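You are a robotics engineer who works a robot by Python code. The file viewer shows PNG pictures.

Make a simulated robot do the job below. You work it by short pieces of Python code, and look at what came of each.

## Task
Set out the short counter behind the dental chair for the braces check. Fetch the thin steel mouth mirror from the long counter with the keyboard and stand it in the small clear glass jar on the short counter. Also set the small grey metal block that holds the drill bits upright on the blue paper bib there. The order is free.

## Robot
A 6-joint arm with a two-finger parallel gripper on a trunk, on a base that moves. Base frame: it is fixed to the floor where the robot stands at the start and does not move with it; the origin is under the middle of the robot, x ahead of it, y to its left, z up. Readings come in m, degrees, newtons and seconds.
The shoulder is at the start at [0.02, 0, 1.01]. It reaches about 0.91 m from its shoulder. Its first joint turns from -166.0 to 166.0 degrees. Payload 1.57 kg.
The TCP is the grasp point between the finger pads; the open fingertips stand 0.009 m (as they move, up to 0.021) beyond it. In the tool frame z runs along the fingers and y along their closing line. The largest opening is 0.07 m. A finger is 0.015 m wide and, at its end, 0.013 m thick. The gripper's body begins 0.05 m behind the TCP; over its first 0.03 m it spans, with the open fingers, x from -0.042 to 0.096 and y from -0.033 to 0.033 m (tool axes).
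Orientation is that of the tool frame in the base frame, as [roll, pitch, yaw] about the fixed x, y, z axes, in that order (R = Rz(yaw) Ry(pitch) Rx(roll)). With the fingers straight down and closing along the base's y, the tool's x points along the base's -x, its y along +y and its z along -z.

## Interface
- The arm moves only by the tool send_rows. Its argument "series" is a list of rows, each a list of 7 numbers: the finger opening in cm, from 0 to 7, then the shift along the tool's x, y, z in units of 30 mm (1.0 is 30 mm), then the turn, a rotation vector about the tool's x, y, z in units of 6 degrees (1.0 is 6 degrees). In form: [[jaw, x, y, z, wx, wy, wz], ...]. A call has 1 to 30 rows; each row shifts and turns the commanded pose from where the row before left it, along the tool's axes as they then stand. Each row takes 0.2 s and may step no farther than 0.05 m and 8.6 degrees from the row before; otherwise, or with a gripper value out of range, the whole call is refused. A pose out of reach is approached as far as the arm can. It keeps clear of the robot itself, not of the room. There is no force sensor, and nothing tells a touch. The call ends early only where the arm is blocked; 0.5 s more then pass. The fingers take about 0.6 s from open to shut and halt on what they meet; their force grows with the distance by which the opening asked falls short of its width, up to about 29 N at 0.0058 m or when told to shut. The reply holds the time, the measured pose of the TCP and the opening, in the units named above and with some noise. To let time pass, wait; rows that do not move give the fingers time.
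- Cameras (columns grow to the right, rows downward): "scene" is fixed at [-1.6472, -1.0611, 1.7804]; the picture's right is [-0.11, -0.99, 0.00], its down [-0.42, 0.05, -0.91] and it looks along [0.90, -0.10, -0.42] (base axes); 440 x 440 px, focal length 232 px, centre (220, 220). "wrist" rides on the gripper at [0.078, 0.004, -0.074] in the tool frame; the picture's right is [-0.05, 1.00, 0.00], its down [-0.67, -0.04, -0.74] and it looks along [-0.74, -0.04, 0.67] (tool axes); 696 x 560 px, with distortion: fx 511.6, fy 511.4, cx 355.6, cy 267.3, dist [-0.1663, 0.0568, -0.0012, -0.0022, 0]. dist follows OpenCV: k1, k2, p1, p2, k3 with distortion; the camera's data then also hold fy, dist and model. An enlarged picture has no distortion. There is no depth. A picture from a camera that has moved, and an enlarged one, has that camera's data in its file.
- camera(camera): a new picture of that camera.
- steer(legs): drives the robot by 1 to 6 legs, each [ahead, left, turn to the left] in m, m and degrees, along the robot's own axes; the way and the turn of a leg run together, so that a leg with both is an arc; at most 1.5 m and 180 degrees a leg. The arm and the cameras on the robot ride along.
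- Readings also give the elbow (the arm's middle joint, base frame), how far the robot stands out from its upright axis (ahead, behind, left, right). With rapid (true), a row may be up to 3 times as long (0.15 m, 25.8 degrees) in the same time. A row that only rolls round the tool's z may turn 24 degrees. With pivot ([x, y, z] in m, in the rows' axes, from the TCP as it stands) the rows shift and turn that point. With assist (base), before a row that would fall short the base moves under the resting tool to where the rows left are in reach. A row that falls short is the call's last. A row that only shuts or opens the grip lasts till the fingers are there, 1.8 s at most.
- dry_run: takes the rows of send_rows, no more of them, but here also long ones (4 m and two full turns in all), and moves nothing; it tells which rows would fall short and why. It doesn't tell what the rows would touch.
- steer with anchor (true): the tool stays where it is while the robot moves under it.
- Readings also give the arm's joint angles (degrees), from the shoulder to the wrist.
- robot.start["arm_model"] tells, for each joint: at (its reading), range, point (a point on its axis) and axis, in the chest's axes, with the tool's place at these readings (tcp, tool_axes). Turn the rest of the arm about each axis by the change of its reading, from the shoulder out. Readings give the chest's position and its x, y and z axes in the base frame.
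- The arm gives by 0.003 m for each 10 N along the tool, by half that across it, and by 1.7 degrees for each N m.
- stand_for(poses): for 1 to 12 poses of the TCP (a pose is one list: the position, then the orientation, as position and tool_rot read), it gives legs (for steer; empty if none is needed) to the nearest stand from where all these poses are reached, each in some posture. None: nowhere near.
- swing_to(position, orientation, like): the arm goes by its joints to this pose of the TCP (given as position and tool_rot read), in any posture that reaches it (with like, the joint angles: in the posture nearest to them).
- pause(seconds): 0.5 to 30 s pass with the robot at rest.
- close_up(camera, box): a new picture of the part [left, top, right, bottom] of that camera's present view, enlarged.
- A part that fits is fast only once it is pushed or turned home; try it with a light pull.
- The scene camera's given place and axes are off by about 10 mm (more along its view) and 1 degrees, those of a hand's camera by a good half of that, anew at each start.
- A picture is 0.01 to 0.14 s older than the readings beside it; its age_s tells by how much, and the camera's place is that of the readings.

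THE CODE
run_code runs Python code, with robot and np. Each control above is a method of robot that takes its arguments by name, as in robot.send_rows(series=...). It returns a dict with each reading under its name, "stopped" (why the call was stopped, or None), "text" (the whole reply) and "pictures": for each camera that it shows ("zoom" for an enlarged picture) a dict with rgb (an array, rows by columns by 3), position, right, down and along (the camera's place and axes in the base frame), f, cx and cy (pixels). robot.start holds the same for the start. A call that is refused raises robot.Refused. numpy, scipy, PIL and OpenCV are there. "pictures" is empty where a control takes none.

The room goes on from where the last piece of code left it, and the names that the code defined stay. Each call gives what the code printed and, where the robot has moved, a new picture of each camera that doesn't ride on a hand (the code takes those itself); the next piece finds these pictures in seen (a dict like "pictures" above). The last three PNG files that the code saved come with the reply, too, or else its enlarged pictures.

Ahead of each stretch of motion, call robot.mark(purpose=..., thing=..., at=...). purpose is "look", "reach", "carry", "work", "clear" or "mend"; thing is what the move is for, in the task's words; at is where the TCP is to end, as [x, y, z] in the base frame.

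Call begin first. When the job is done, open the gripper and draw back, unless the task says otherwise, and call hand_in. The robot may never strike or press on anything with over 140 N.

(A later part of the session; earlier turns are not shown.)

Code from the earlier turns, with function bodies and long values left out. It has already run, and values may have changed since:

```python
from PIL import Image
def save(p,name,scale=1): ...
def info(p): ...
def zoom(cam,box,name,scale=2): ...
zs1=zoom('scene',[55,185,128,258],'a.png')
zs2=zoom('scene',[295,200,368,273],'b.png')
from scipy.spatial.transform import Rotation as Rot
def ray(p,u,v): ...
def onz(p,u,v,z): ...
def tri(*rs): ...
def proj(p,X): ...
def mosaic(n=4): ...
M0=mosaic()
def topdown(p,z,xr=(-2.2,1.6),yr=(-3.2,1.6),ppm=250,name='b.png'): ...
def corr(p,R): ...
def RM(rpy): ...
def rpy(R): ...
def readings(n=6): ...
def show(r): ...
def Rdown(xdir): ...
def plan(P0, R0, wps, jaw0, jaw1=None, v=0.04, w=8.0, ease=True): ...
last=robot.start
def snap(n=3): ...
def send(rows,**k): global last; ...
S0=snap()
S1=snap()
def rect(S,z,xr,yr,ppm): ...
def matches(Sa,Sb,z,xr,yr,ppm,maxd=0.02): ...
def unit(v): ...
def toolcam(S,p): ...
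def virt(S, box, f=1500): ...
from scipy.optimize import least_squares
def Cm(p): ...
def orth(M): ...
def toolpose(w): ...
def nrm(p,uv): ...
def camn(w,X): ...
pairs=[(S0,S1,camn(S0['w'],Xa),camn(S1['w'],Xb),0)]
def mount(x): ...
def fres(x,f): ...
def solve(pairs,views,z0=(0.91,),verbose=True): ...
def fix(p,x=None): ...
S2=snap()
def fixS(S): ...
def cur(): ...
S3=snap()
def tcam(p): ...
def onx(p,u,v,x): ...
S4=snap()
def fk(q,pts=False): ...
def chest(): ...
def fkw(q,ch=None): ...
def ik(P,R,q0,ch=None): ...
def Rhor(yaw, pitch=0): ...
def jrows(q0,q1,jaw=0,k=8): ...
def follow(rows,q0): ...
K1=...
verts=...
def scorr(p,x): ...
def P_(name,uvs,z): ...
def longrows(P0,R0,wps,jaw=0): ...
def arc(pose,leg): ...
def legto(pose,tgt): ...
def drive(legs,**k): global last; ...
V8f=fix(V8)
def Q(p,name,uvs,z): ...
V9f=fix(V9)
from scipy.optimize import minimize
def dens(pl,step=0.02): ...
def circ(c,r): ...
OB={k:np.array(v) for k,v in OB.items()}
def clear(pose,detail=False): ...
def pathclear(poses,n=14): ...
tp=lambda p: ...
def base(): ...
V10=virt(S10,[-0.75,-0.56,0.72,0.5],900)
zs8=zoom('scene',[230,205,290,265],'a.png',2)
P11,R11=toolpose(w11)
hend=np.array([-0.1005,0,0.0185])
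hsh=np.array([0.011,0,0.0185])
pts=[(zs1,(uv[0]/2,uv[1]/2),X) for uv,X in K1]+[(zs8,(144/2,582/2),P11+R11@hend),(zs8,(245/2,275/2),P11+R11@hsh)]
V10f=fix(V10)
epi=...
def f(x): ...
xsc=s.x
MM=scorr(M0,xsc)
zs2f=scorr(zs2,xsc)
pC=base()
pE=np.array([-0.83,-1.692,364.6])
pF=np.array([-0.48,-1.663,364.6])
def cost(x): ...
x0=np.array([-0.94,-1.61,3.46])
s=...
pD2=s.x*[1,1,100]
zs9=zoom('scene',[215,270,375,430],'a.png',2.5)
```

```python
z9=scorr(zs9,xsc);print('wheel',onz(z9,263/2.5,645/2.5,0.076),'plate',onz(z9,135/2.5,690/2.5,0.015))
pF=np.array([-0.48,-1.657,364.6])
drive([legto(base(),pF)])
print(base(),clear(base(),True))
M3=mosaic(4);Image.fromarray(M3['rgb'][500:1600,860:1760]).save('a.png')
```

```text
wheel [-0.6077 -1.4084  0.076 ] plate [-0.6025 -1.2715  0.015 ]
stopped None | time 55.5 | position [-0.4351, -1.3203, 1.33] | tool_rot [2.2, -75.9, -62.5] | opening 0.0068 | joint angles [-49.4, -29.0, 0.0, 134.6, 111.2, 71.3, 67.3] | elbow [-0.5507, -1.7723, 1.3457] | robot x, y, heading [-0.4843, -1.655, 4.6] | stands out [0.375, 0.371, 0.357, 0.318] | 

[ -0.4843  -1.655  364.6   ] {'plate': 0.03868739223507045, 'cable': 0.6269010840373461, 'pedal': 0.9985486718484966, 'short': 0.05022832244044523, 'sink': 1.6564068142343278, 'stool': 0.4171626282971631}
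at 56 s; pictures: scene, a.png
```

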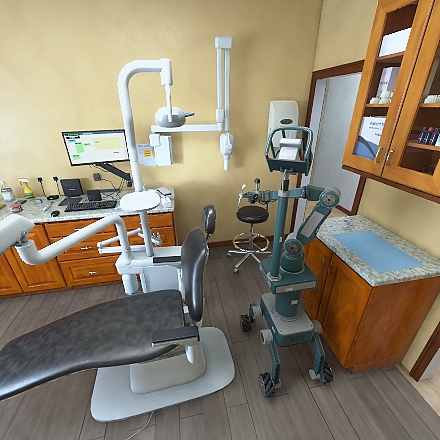

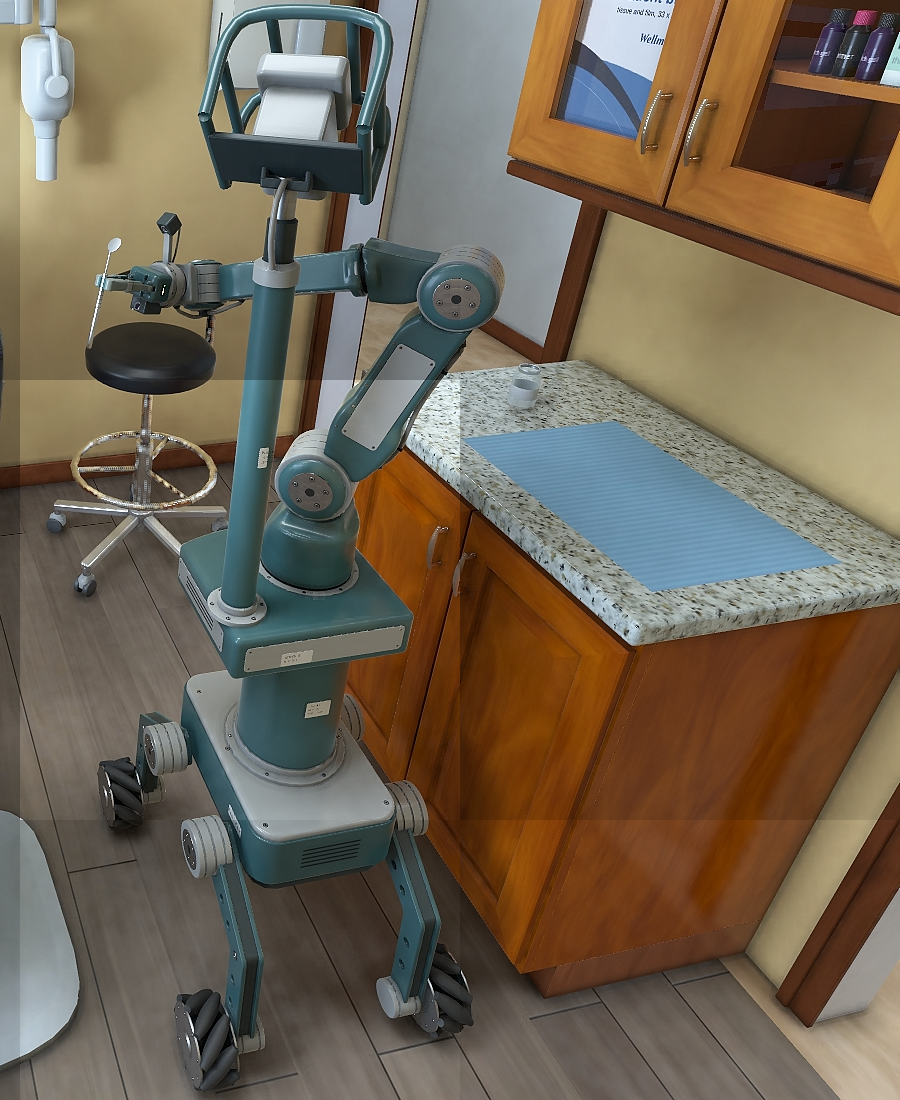

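```python
qn=np.array(last['joint angles'])
Pv=np.array([-0.185,-2.04,1.19]);Rv=Rhor(-24,0)
qv,c=ik(Pv,Rv,[70,0,0,120,120,60,50]);print(qv,c)
jar=np.array([-0.11,-2.24,0.911])
for yaw in(-30,-38,-45):
  for z in(1.11,1.02):
    R_=Rhor(yaw);print(yaw,z,np.round(ik(np.r_[jar[:2],z]-R_[:,2]*0.0185,R_,qv)[0],1))
rows=jrows(qn,qv,k=12);print(len(rows));print(robot.dry_run(series=rows)['text'])
print(np.round(follow(rows,qn)[::2],2))
```

```text
[ 75.3674  -3.3246   0.     130.0646 119.4401  56.6001  44.2685] 1.0120294402029906e-15
-30 1.11 [ 74.6  29.4   0.   99.8 127.1  53.5  38.2]
-30 1.02 [ 74.6  38.2   0.  102.  132.6  60.6  28.1]
-38 1.11 [ 71.9  27.2   0.  103.5 139.5  48.5  29.5]
-38 1.02 [ 71.9  36.4   0.  105.7 144.7  57.5  20.8]
-45 1.11 [ 69.1  25.9   0.  105.7 152.   45.1  20.5]
-45 1.02 [ 69.1  35.3   0.  107.9 156.2  55.6  14. ]
24
every row is in reach
[[-45.86 -28.32   0.   134.61 111.43  71.08  66.61  -0.41  -1.32   1.33]
 [-33.6  -25.69   0.   133.98 112.24  69.43  64.39  -0.32  -1.33   1.32]
 [-21.49 -23.24   0.   133.57 113.01  68.07  62.19  -0.24  -1.36   1.31]
 [ -9.79 -20.83   0.   133.14 113.78  66.69  60.03  -0.17  -1.41   1.3 ]
 [  1.57 -18.49   0.   132.73 114.55  65.32  57.91  -0.11  -1.48   1.29]
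 [ 12.64 -16.22   0.   132.33 115.29  64.    55.85  -0.07  -1.55   1.27]
 [ 23.46 -14.01   0.   131.96 116.01  62.72  53.85  -0.04  -1.64   1.26]
 [ 34.04 -11.82   0.   131.56 116.71  61.47  51.9   -0.04  -1.72   1.25]
 [ 44.4   -9.68   0.   131.18 117.4   60.24  49.98  -0.05  -1.81   1.23]
 [ 54.58  -7.6    0.   130.82 118.07  59.05  48.11  -0.08  -1.89   1.22]
 [ 64.58  -5.55   0.   130.45 118.71  57.88  46.28  -0.12  -1.97   1.21]
 [ 73.39  -3.73   0.   130.14 119.31  56.82  44.66  -0.17  -2.03   1.19]]
at 56 s; pictures: scene
```

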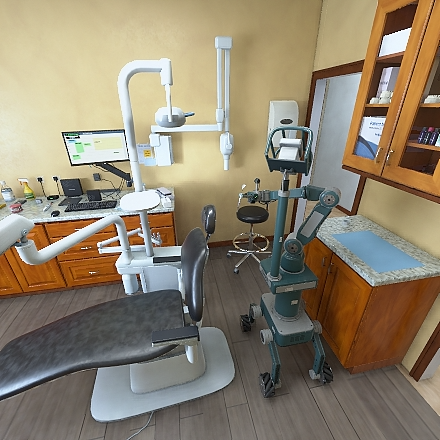

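```python
robot.mark(purpose='carry',thing='thin steel mouth mirror',at=[-0.125,-2.23,1.02])
send(rows)
J1=snap();W1=virt(J1,[-0.75,-0.56,0.72,0.6],1000);save(W1,'a.png')
print(toolpose(J1['w'])[0],rpy(toolpose(J1['w'])[1]))
```

```text
stopped None | time 60.8 | position [-0.1839, -2.0407, 1.1925] | tool_rot [32.3, -89.8, 123.9] | opening 0.0068 | joint angles [75.2, -3.4, 0.0, 129.7, 119.4, 56.6, 44.4] | elbow [-0.4638, -1.6708, 1.3742] | robot x, y, heading [-0.4842, -1.655, 4.6] | stands out [0.375, 0.372, 0.32, 0.432] | 
[-0.183  -2.0418  1.1915] [ 32.5926 -89.8005 123.6247]
at 61 s; pictures: scene, a.png
```

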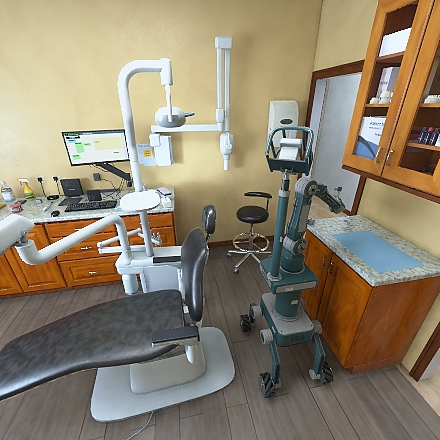

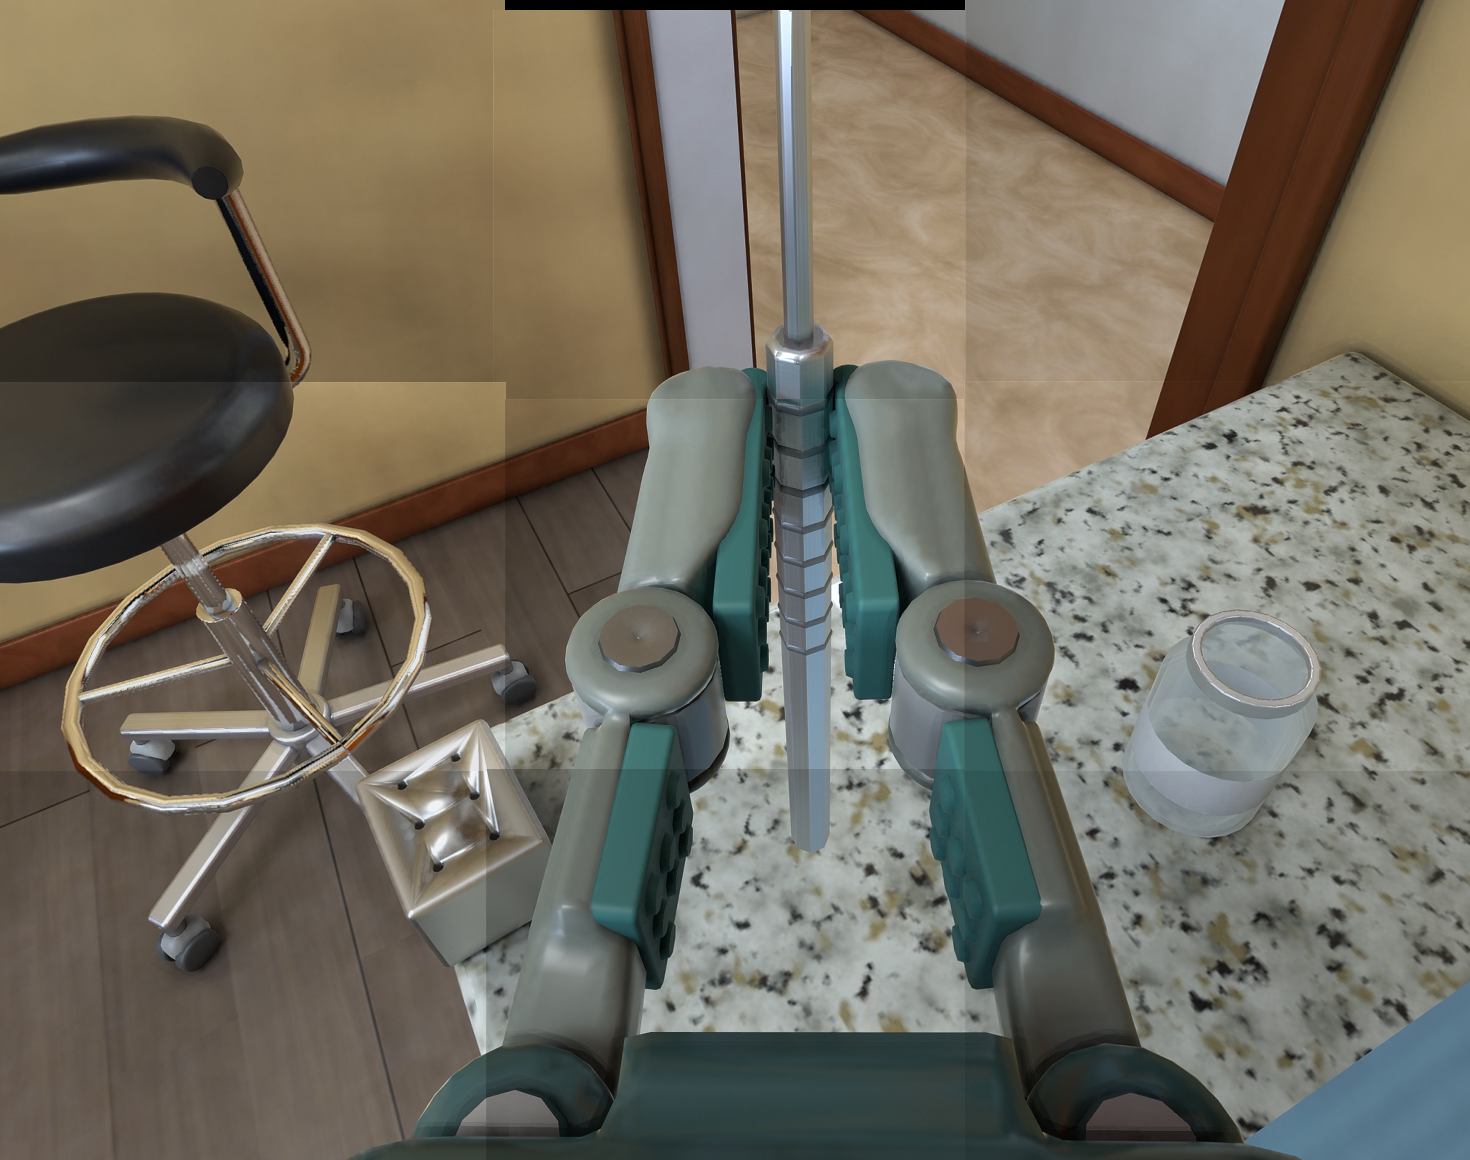

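```python
zb1=zoom('wrist',[130,335,290,485],'a.png',1.5)
zj1=zoom('wrist',[510,280,670,425],'b.png',1.5)
zl=zoom('scene',[0,175,62,225],'c.png',2.5)
```

```text
at 61 s; pictures: a.png, b.png, c.png
```

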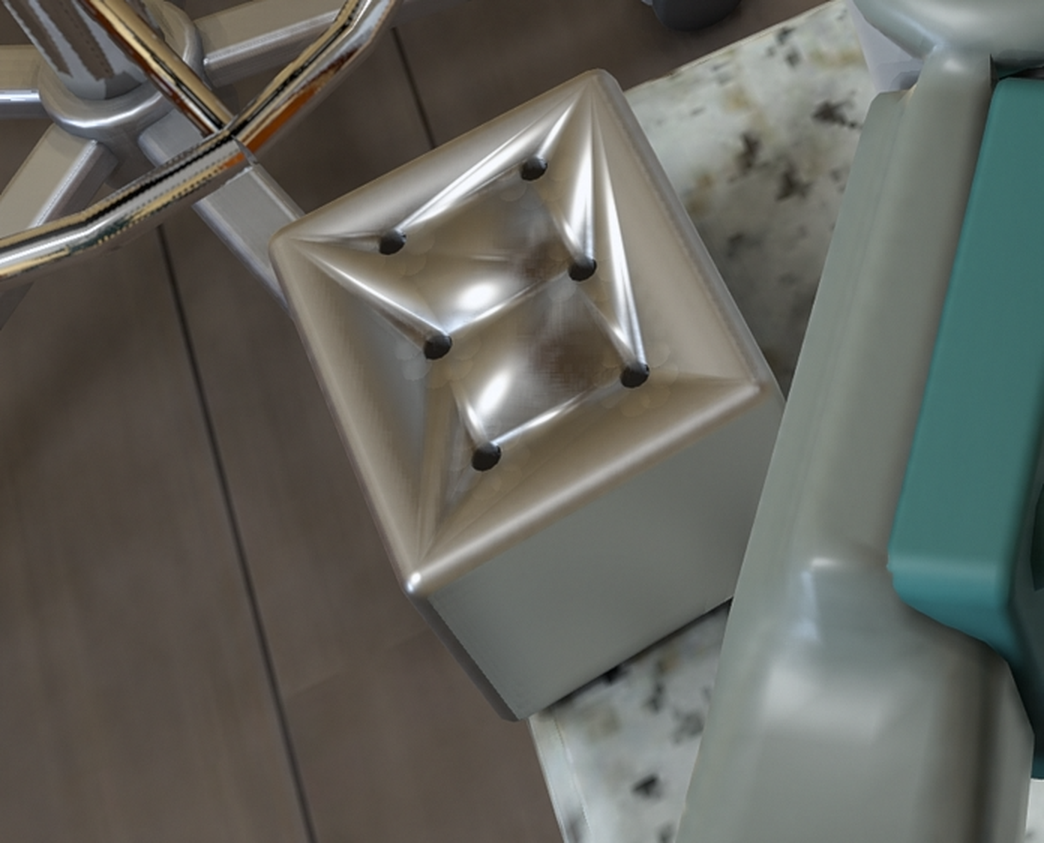

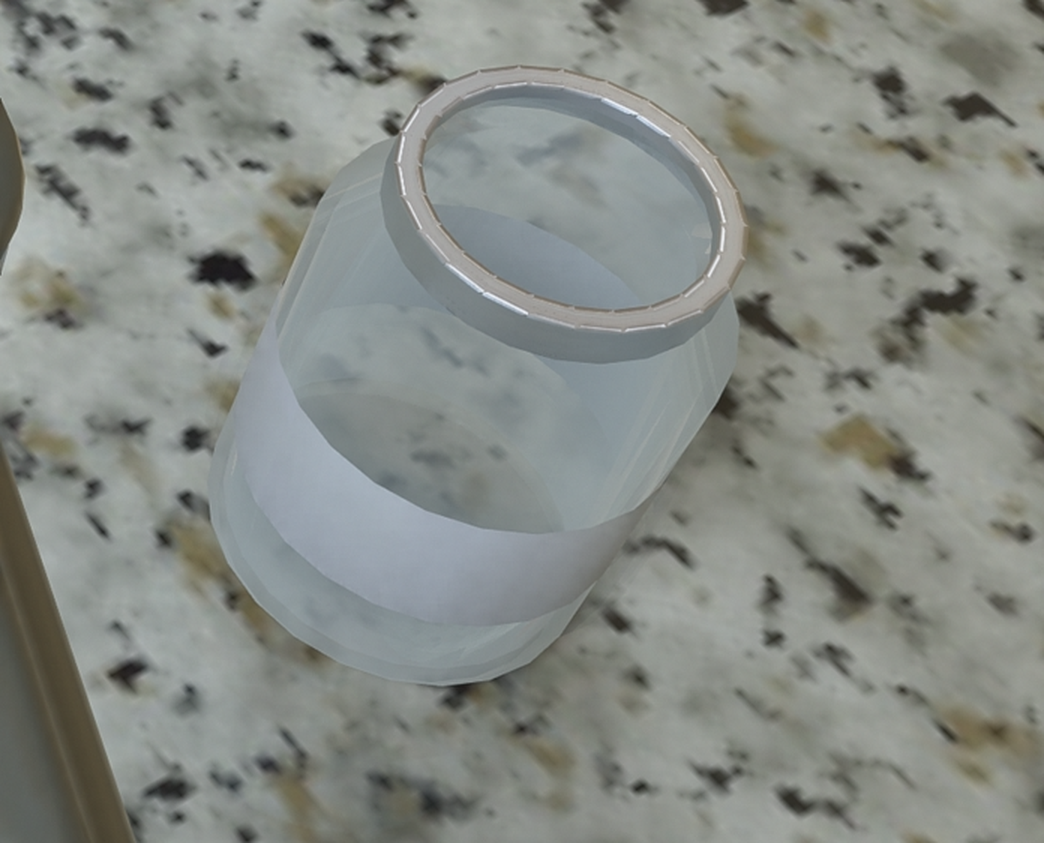

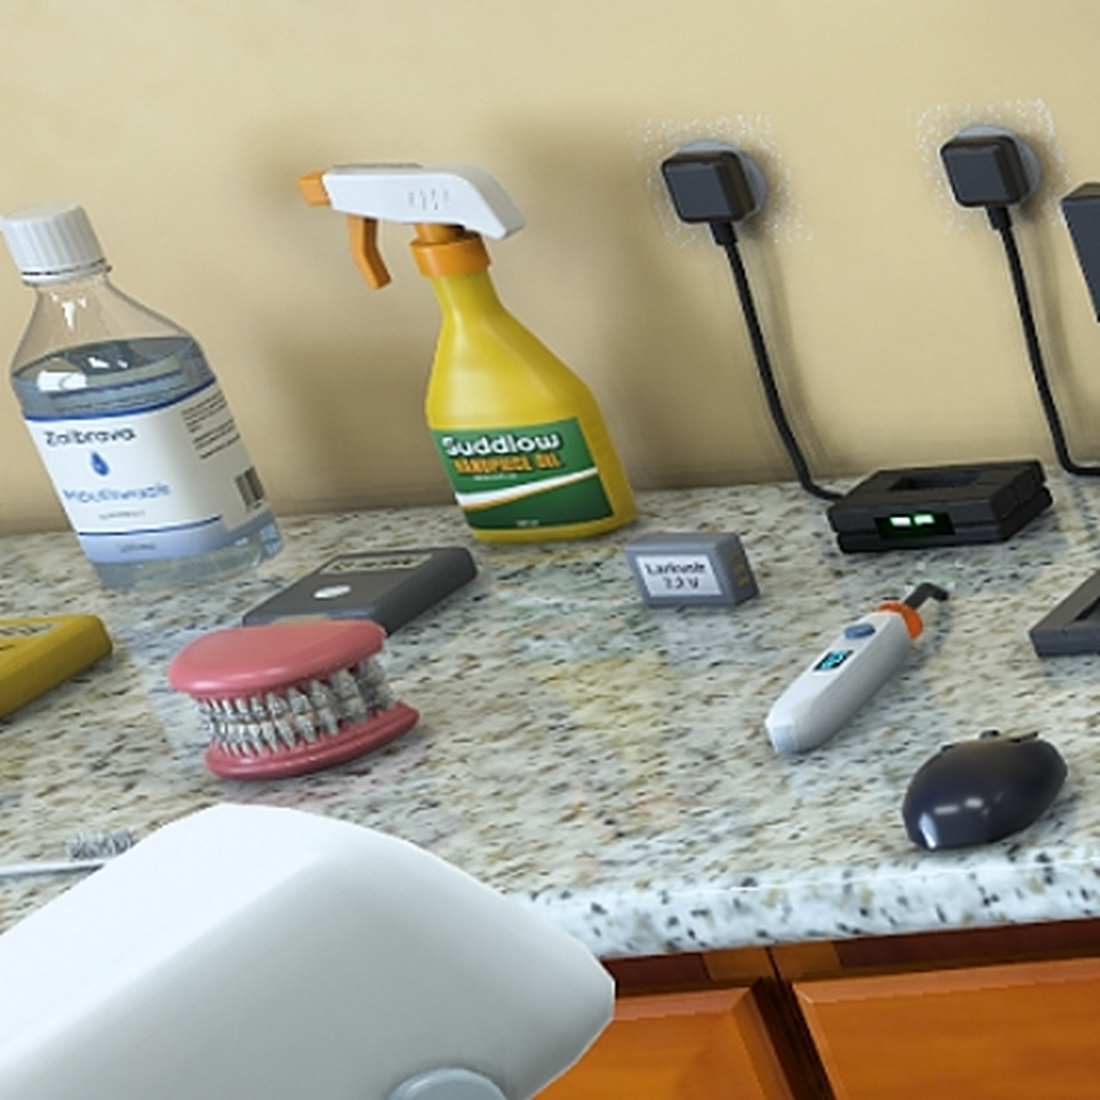

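```python
zj=fix(zj1);zb=fix(zb1)
def circfit(p,uvs,z,sc=1.5):
    X=np.array([onz(p,u/sc,v/sc,z)[:2] for u,v in uvs]);A_=np.c_[2*X,np.ones(len(X))];s=np.linalg.solve(A_,(X**2).sum(1),) if len(X)==3 else np.linalg.lstsq(A_,(X**2).sum(1),rcond=None)[0]
    r=np.sqrt(s[2]+s[0]**2+s[1]**2);return s[:2],r,np.std(np.linalg.norm(X-s[:2],axis=1))
inner=[(422,170),(430,131),(461,99),(525,85),(601,100),(668,137),(712,191),(724,237),(707,276),(651,307),(572,308),(498,277),(441,224)]
outer=[(397,163),(418,105),(480,70),(563,70),(648,100),(716,156),(747,225),(730,290),(667,325),(582,329),(483,293),(418,229)]
bot=[(210,490),(222,552),(262,610),(330,660),(400,683),(470,683),(528,662),(570,620)]
for z in(0.90,0.91,0.92,0.93):print('bottom',z,circfit(zj,bot,z+0.003))
for z in(0.98,0.99,1.0,1.01):print('mouth',z,circfit(zj,inner,z),circfit(zj,outer,z))
print('tri mouth',tri(ray(zj,572/1.5,197/1.5),ray(zs2f,632/2,204/2)))
print('tri block',tri(ray(zb,415/1.5,588/1.5),ray(zs2f,177/2,246/2)),tri(ray(zb,517/1.5,720/1.5),ray(zs2f,169/2,303/2)))
W1f=fix(W1);print('counter corner',tri(ray(W1f,1352,352),ray(zs2f,790/2,181/2)))
```

```text
bottom 0.9 (array([-0.1192, -2.2366]), np.float64(0.025586486003822087), np.float64(0.0001587988798610021))
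bottom 0.91 (array([-0.1226, -2.2304]), np.float64(0.024879394322232785), np.float64(0.00015441041608631434))
bottom 0.92 (array([-0.1261, -2.2243]), np.float64(0.02417230264093195), np.float64(0.00015002195231106322))
bottom 0.93 (array([-0.1295, -2.2182]), np.float64(0.023465210959794255), np.float64(0.00014563348853544855))
mouth 0.98 (array([-0.1175, -2.2395]), np.float64(0.017602662055795318), np.float64(0.000174429412755524)) (array([-0.1174, -2.2396]), np.float64(0.020661600563686093), np.float64(0.00012685584078836297))
mouth 0.99 (array([-0.122 , -2.2316]), np.float64(0.016984711006729786), np.float64(0.00016830597311672514)) (array([-0.1218, -2.2317]), np.float64(0.019936263810689248), np.float64(0.0001224024973318747))
mouth 1.0 (array([-0.1264, -2.2237]), np.float64(0.016366759957745815), np.float64(0.00016218253347763395)) (array([-0.1263, -2.2238]), np.float64(0.019210927057486324), np.float64(0.000117949153875456))
mouth 1.01 (array([-0.1308, -2.2158]), np.float64(0.0157488089089094), np.float64(0.00015605909383871529)) (array([-0.1307, -2.2159]), np.float64(0.018485590304341347), np.float64(0.00011349581041885401))
tri mouth (array([-0.1279, -2.2224,  1.0023]), [0.0004357817854536604, 0.000435781785453747])
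tri block (array([-0.0759, -1.9487,  0.9612]), [0.0028962868228534894, 0.002896286822853474]) (array([-0.0772, -1.9495,  0.9197]), [0.0026139930239302664, 0.00261399302393069])
counter corner (array([ 0.0466, -2.4744,  0.9227]), [0.00241335715364638, 0.0024133571536465994])
at 61 s; pictures: none, as the robot has not moved
```

```python
yawJ=-36;RJ=Rhor(yawJ,10);fw=np.array([np.cos(np.radians(yawJ)),np.sin(np.radians(yawJ)),0])
jar=np.array([-0.125,-2.226,0.0])
endp=jar-0.004*fw+[0,0,1.024];PJ=endp-RJ@hend
print(PJ,np.round(ik(PJ,RJ,last['joint angles'])[0],1),np.round(ik(PJ-[0,0,0.1],RJ,last['joint angles'])[0],1))
P,R=cur()
midp=P+(PJ-P)*0.6;midp[2]=P[2]+(PJ[2]-P[2])*0.4
rows=plan(P,R,[(midp,Rot.from_matrix([R,RJ]).mean([0.4,0.6]).as_matrix()),(PJ,RJ)],0,0,v=0.03)
print(len(rows),robot.dry_run(series=rows)['text'])
send(rows)
J2=snap();W2=virt(J2,[-0.5,-0.3,0.6,0.6],1300);save(W2,'a.png')
print(toolpose(J2['w'])[0])
zs10=zoom('scene',[315,180,375,240],'b.png',2)
```

```text
[-0.1289 -2.2232  1.1262] [ 72.4  22.9   0.  101.2 122.2  37.6  45.4] [ 72.4  31.8   0.  105.5 134.   45.9  29.6]
7 every row is in reach
stopped None | time 63.4 | position [-0.1307, -2.2227, 1.1258] | tool_rot [-180.0, -79.6, -36.3] | opening 0.0068 | joint angles [72.6, 22.5, 0.0, 101.5, 121.9, 37.3, 45.7] | elbow [-0.4031, -1.8155, 1.3283] | robot x, y, heading [-0.4842, -1.655, 4.6] | stands out [0.375, 0.372, 0.32, 0.62] | 
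[-0.1289 -2.2221  1.1251]
at 63 s; pictures: scene, a.png, b.png
```

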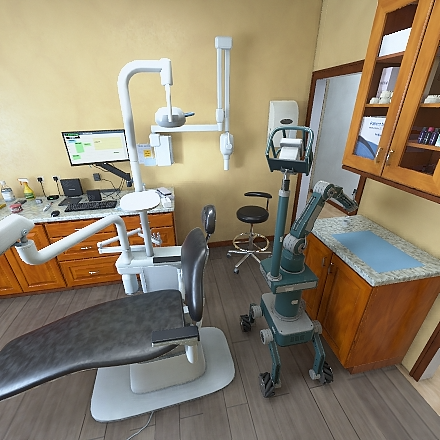

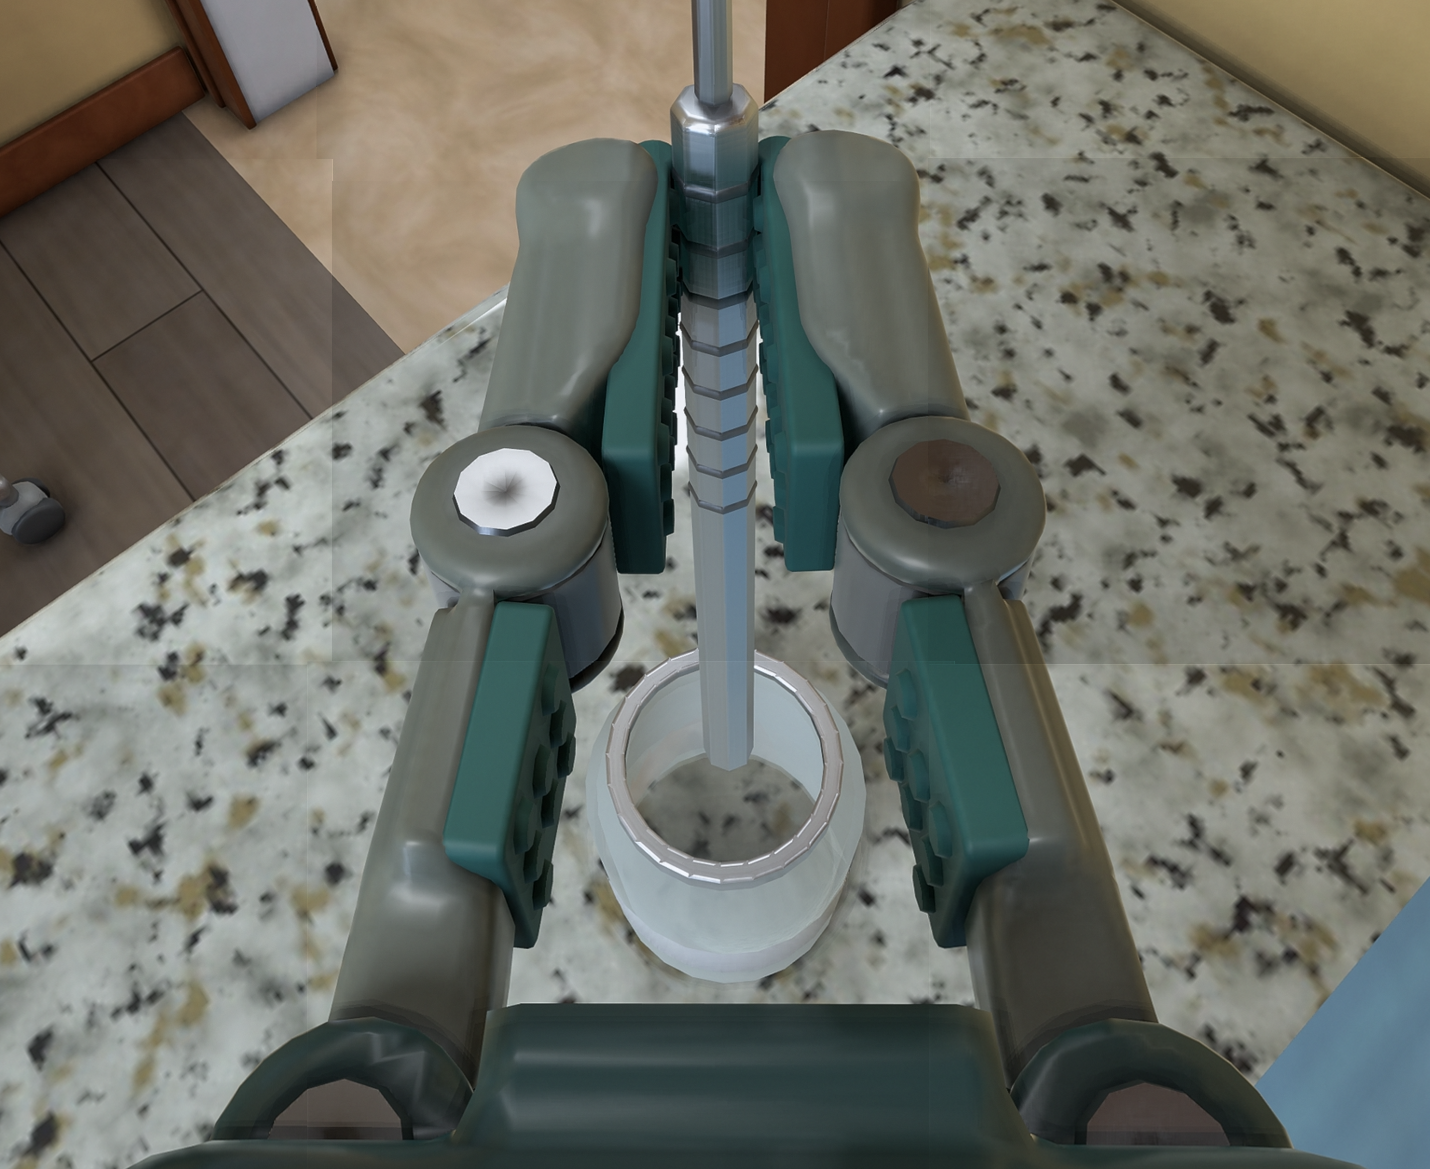

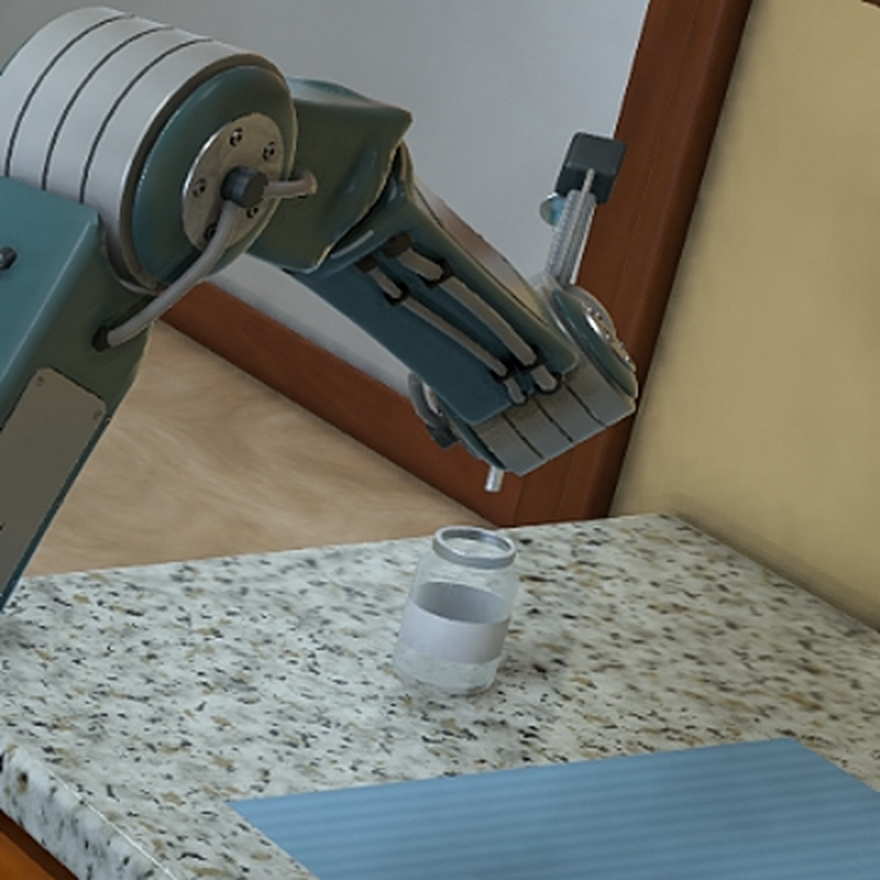

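```python
Xa,Xb=matches(fixS(J1),fixS(J2),0.92,(-0.22,0.04),(-2.45,-2.05),2200);print(len(Xa))
pairs2=pairs+[(J1,J2,camn(fix(J1['w']),Xa),camn(fix(J2['w']),Xb),1)]
xs2=solve(pairs2,[S0,S1,S2,S3,S4,J1,J2],z0=(0.911,0.92))
W2f=fix(W2);zj=fix(zj1)
inner2=[(625,770),(632,728),(655,692),(690,673),(762,671),(797,692),(820,730),(826,770),(815,812),(790,843),(750,863),(708,865),(668,846),(636,810)]
for z in(0.99,0.995,1.0,1.005):print(z,circfit(zj,inner,z)[:2],circfit(W2f,inner2,z,1))
P,R=toolpose(J2['w']);print('end',P+R@hend)
```

```text
689
dt [-0.0043 -0.0042  0.0073] [0.0008 0.0002 0.0011] drot [-0.0434 -0.7656 -0.5375] [0.098  0.1369 0.0773]
finger [ 0.0104  0.007   0.0085 -0.0245  0.036   0.0071  0.0464 -0.0272  0.0174]
z [0.911  0.9145] [0.0012 0.0022] cost 62.50458766929462 2039
view corr [[ 0.0992  0.1093 -0.1185 -0.0476  0.017   0.0238]
 [-0.7541 -0.1592  0.5327 -0.0517 -0.0233  0.0383]
 [ 1.0908  0.0219  0.1402  0.0425  0.0225  0.009 ]
 [ 0.0248 -1.0835 -0.8602  0.0345  0.0399  0.0183]
 [-0.1873  1.3661  0.0741  0.0265 -0.0216 -0.0724]
 [ 0.787   0.3146 -0.3547  0.0638 -0.016   0.0701]
 [-0.787  -0.3146  0.3547 -0.017   0.0248  0.01  ]]
0.99 (array([-0.122 , -2.2316]), np.float64(0.016984711006729786)) (array([-0.1216, -2.2268]), np.float64(0.016889596710706226), np.float64(0.0001669901668760179))
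0.995 (array([-0.1242, -2.2277]), np.float64(0.01667573548237018)) (array([-0.1227, -2.226 ]), np.float64(0.016504696025683087), np.float64(0.00016318459172206463))
1.0 (array([-0.1264, -2.2237]), np.float64(0.016366759957745815)) (array([-0.1239, -2.2252]), np.float64(0.016119795340831845), np.float64(0.000159379016568298))
1.005 (array([-0.1286, -2.2198]), np.float64(0.016057784433228587)) (array([-0.125 , -2.2244]), np.float64(0.01573489465585466), np.float64(0.0001555734414143003))
end [-0.1287 -2.222   1.0229]
at 63 s; pictures: none, as the robot has not moved
```

```python
xs=xs2
P,R=cur()
dP=np.array([0.0021,-0.0012,0])
rows=plan(P,R,[(P+dP+[0,0,-0.025],R),(P+dP+[0,0,-0.1015],R)],0,0,v=0.016)
send(rows)
J3=snap();W3=virt(J3,[-0.5,-0.3,0.6,0.6],1300);save(W3,'a.png')
P,R=toolpose(J3['w']);print(P,'end',P+R@hend)
zs11=zoom('scene',[325,195,370,240],'b.png',2)
```

```text
stopped None | time 65.2 | position [-0.1281, -2.223, 1.0225] | tool_rot [-179.9, -79.7, -36.4] | opening 0.0068 | joint angles [72.4, 32.0, 0.0, 105.6, 134.4, 45.8, 29.2] | elbow [-0.3821, -1.8658, 1.2978] | robot x, y, heading [-0.4842, -1.655, 4.6] | stands out [0.375, 0.372, 0.32, 0.621] | 
[-0.129  -2.2237  1.0214] end [-0.1288 -2.2237  0.9192]
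at 65 s; pictures: scene, a.png, b.png
```

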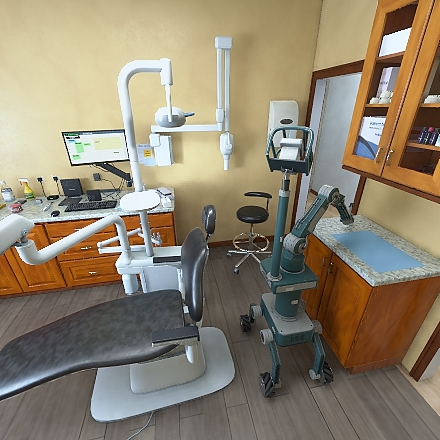

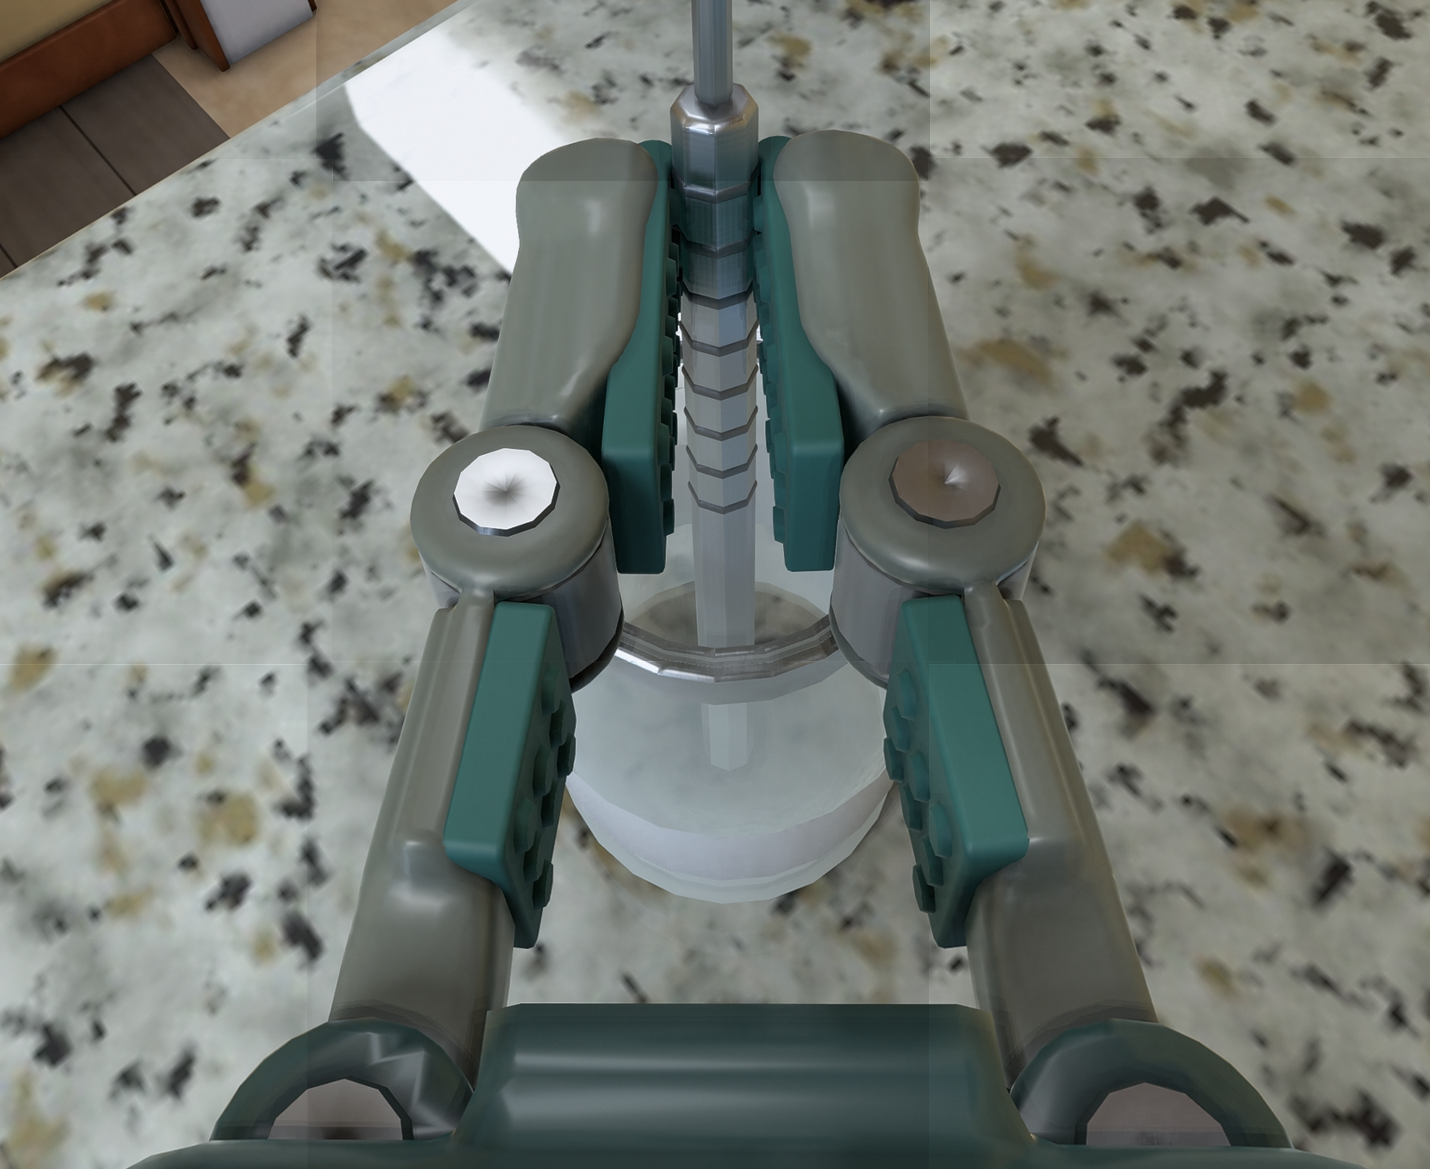

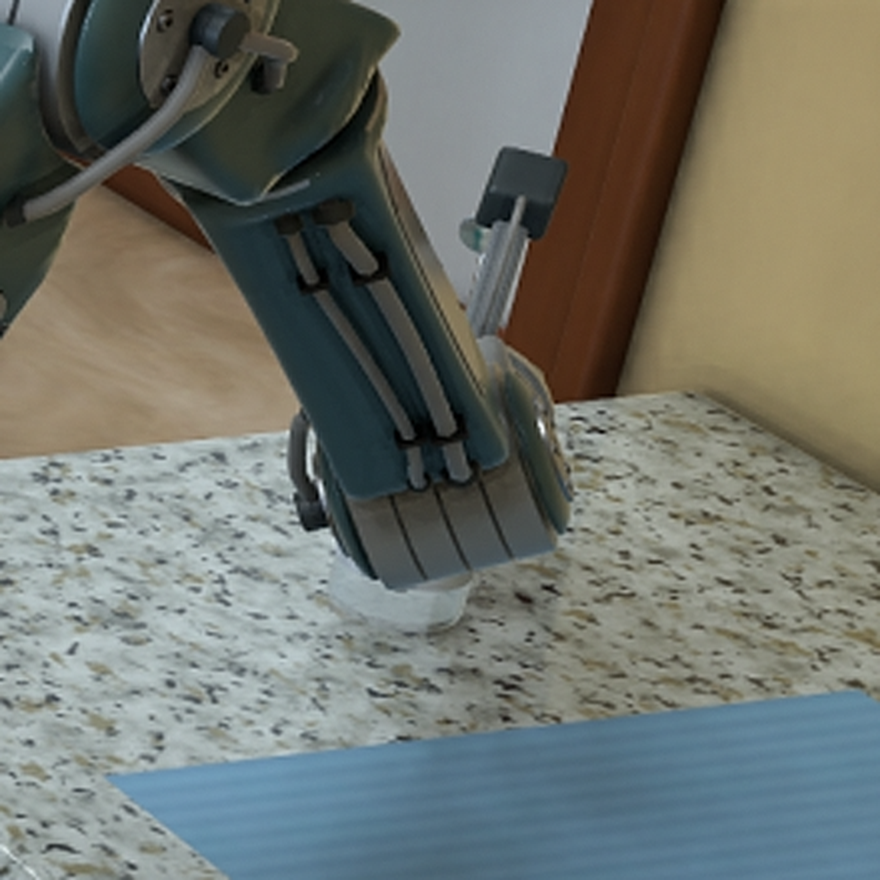

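```python
Xa,Xb=matches(fixS(J2),fixS(J3),0.915,(-0.2,0.04),(-2.42,-2.1),2500);print(len(Xa))
pairs3=pairs2+[(J2,J3,camn(fix(J2['w']),Xa),camn(fix(J3['w']),Xb),1)]
Xa,Xb=matches(fixS(J1),fixS(J3),0.915,(-0.2,0.04),(-2.42,-2.1),2500);print(len(Xa))
pairs3+=[(J1,J3,camn(fix(J1['w']),Xa),camn(fix(J3['w']),Xb),1)]
xs3=solve(pairs3,[S0,S1,S2,S3,S4,J1,J2,J3],z0=(0.911,0.915))
zb=fix(zb1)
cor=[(268,245),(597,66),(775,388),(410,598)]
for zt in(0.95,0.955,0.96):
    X=np.array([onz(zb,u/1.5,v/1.5,zt) for u,v in cor]);print(zt,X.mean(0),[round(float(np.linalg.norm(X[i]-X[(i+1)%4])),4) for i in range(4)],X[3])
print(onz(zb,514/1.5,721/1.5,0.914),onz(zb,733/1.5,598/1.5,0.914))
H=np.array([onz(zb,u/1.5,v/1.5,0.955) for u,v in[(392,242),(437,345),(486,456),(534,168),(582,268),(635,374)]]);print(H.mean(0),np.degrees(np.arctan2(*((H[0]-H[2]+H[3]-H[5])[1::-1]))))
```

```text
1073
985
dt [-0.0042 -0.0043  0.0072] [0.0007 0.0002 0.0011] drot [-0.0846 -0.7087 -0.5419] [0.0893 0.1158 0.0725]
finger [ 0.0104  0.007   0.0084 -0.0246  0.036   0.0072  0.0464 -0.0273  0.0174]
z [0.9112 0.9142] [0.0011 0.0015] cost 67.0580070336935 6161
view corr [[ 0.0998  0.0154 -0.1649 -0.0619  0.0431  0.0073]
 [-0.7248 -0.1601  0.5253 -0.0496 -0.025   0.0413]
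 [ 1.0425  0.0856  0.2042  0.0348  0.021   0.0131]
 [ 0.0271 -0.9303 -0.8766  0.023   0.0343  0.0162]
 [-0.1926  1.5343  0.066   0.0113 -0.0308 -0.0744]
 [ 0.1556  0.3689 -0.612   0.0586  0.0102  0.0265]
 [-1.8001 -0.553   0.186  -0.0028  0.046  -0.0269]
 [ 0.5844  0.0935  0.2761  0.0011  0.0057  0.0314]]
0.95 [-0.0396 -1.9667  0.95  ] [0.0491, 0.0603, 0.0499, 0.059] [-0.0732 -1.9471  0.95  ]
0.955 [-0.0428 -1.9674  0.955 ] [0.0483, 0.0593, 0.0491, 0.058] [-0.0759 -1.9481  0.955 ]
0.96 [-0.0461 -1.9682  0.96  ] [0.0476, 0.0583, 0.0483, 0.0571] [-0.0786 -1.9492  0.96  ]
[-0.0764 -1.9493  0.914 ] [-0.0722 -1.9807  0.914 ]
[-0.0417 -1.9674  0.955 ] 9.180475395762405
at 65 s; pictures: none, as the robot has not moved
```

```python
xs=xs3
P,R=cur()
Pr=P-R[:,2]*0.075
robot.mark(purpose='clear',thing='thin steel mouth mirror',at=[float(v) for v in Pr])
rows=[[1.4,0,0,0,0,0,0],[2.2,0,0,0,0,0,0],[3.0,0,0,0,0,0,0]]+plan(P,R,[(Pr,R)],3.0,5.0,v=0.022)
send(rows)
J4=snap();W4=virt(J4,[-0.6,-0.55,0.7,0.5],1000);save(W4,'a.png')
```

```text
stopped None | time 67.9 | position [-0.1897, -2.1816, 1.0351] | tool_rot [179.5, -79.9, -36.0] | opening 0.0497 | joint angles [77.7, 23.7, 0.0, 117.6, 130.8, 50.9, 28.6] | elbow [-0.4159, -1.8268, 1.326] | robot x, y, heading [-0.4842, -1.655, 4.6] | stands out [0.375, 0.372, 0.32, 0.588] |
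at 68 s; pictures: scene, a.png
```

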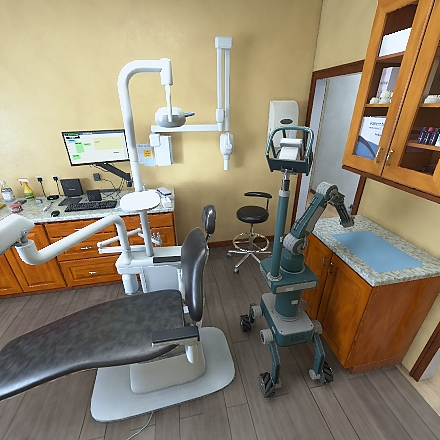

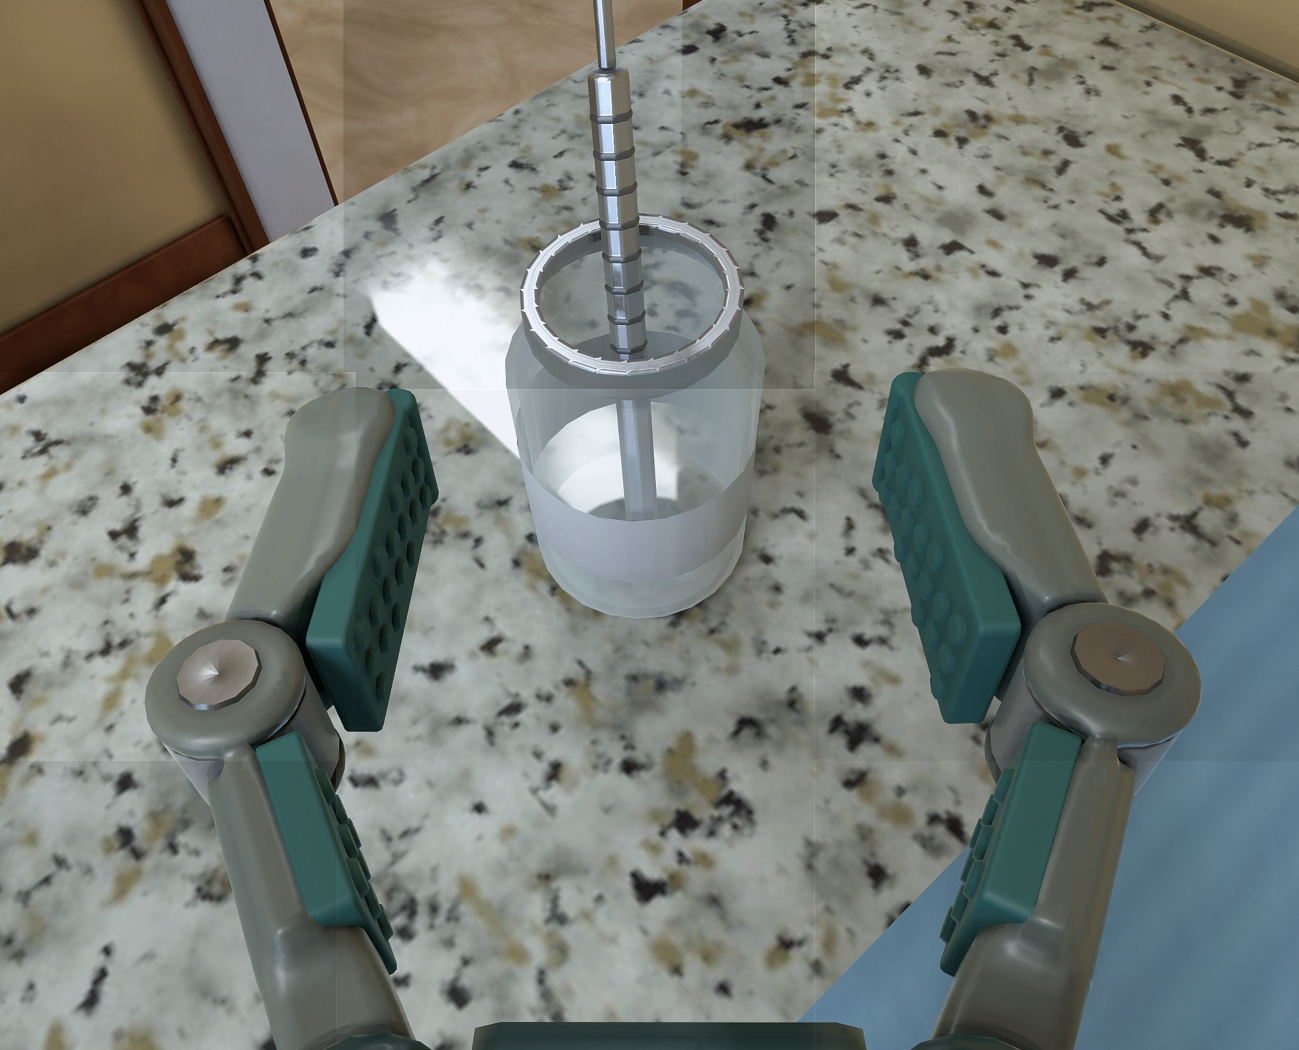

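```python
blk=np.array([-0.0425,-1.9675,0.956]);yb=9.2
RB=Rdown([np.cos(np.radians(yb)),np.sin(np.radians(yb))])
PH=blk+[0,0,0.048]
P,R=cur();qn=np.array(last['joint angles'])
Rm=Rot.from_matrix([R,RB]).mean().as_matrix()
rows=plan(P,R,[(np.array([-0.125,-2.065,1.055]),Rm),(PH,RB)],5.0,7.0,v=0.03,w=6.5)
print(len(rows),robot.dry_run(series=rows)['text']);F_=follow(rows,qn);print(np.round(F_,2))
```

```text
14 every row is in reach
[[ 76.92  21.53   0.   118.21 127.02  47.37  30.53  -0.18  -2.17   1.04]
 [ 75.25  17.93   0.   118.46 118.34  41.03  36.24  -0.18  -2.15   1.05]
 [ 73.17  15.02   0.   118.09 107.44  35.48  44.51  -0.17  -2.13   1.05]
 [ 70.73  12.81   0.   117.17  93.69  31.2   55.91  -0.16  -2.11   1.05]
 [ 67.96  11.3    0.   115.74  77.17  28.79  70.31  -0.15  -2.1    1.05]
 [ 64.92  10.49   0.   113.82  59.5   28.73  86.08  -0.13  -2.08   1.05]
 [ 61.68  10.35   0.   111.44  43.28  31.03 100.56  -0.12  -2.06   1.05]
 [ 58.29  10.99   0.   108.78  30.37  34.98 111.82  -0.11  -2.05   1.05]
 [ 54.83  12.4    0.   105.92  20.68  39.82 119.94  -0.1   -2.03   1.05]
 [ 51.36  14.51   0.   102.86  13.44  45.14 125.69  -0.09  -2.01   1.04]
 [ 47.96  17.26   0.    99.56   7.96  50.71 129.74  -0.07  -2.     1.03]
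 [ 44.67  20.6    0.    95.94   3.76  56.45 132.53  -0.06  -1.98   1.02]
 [ 42.14  23.67   0.    92.77   1.09  61.15 134.06  -0.05  -1.97   1.01]
 [ 40.92  25.33   0.    91.08  -0.06  63.54 134.64  -0.04  -1.97   1.  ]]
at 68 s; pictures: scene
```

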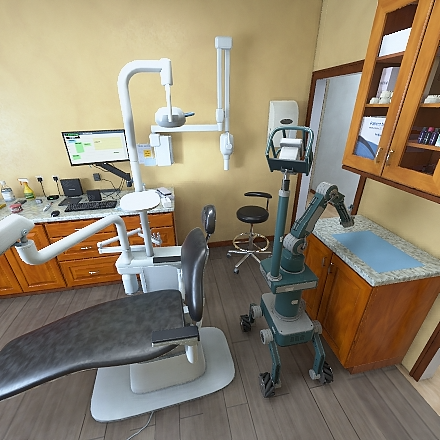

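```python
robot.mark(purpose='reach',thing='small grey metal block',at=[-0.0425,-1.9675,0.94])
send(rows)
B1=snap();X1_=virt(B1,[-0.7,-0.56,0.72,0.5],1000);save(X1_,'a.png')
print(toolpose(B1['w'])[0],rpy(toolpose(B1['w'])[1]))
zs12=zoom('scene',[295,195,355,255],'b.png',2)
```

```text
stopped None | time 71.2 | position [-0.041, -1.9642, 1.0062] | tool_rot [180.0, 0.0, 9.2] | opening 0.0689 | joint angles [40.8, 25.1, 0.0, 91.1, 0.1, 63.8, 134.8] | elbow [-0.3159, -1.7667, 1.3221] | robot x, y, heading [-0.4841, -1.655, 4.6] | stands out [0.526, 0.371, 0.32, 0.401] | 
[-0.0412 -1.9655  1.0045] [-179.8934   -0.1042    9.1474]
at 71 s; pictures: scene, a.png, b.png
```

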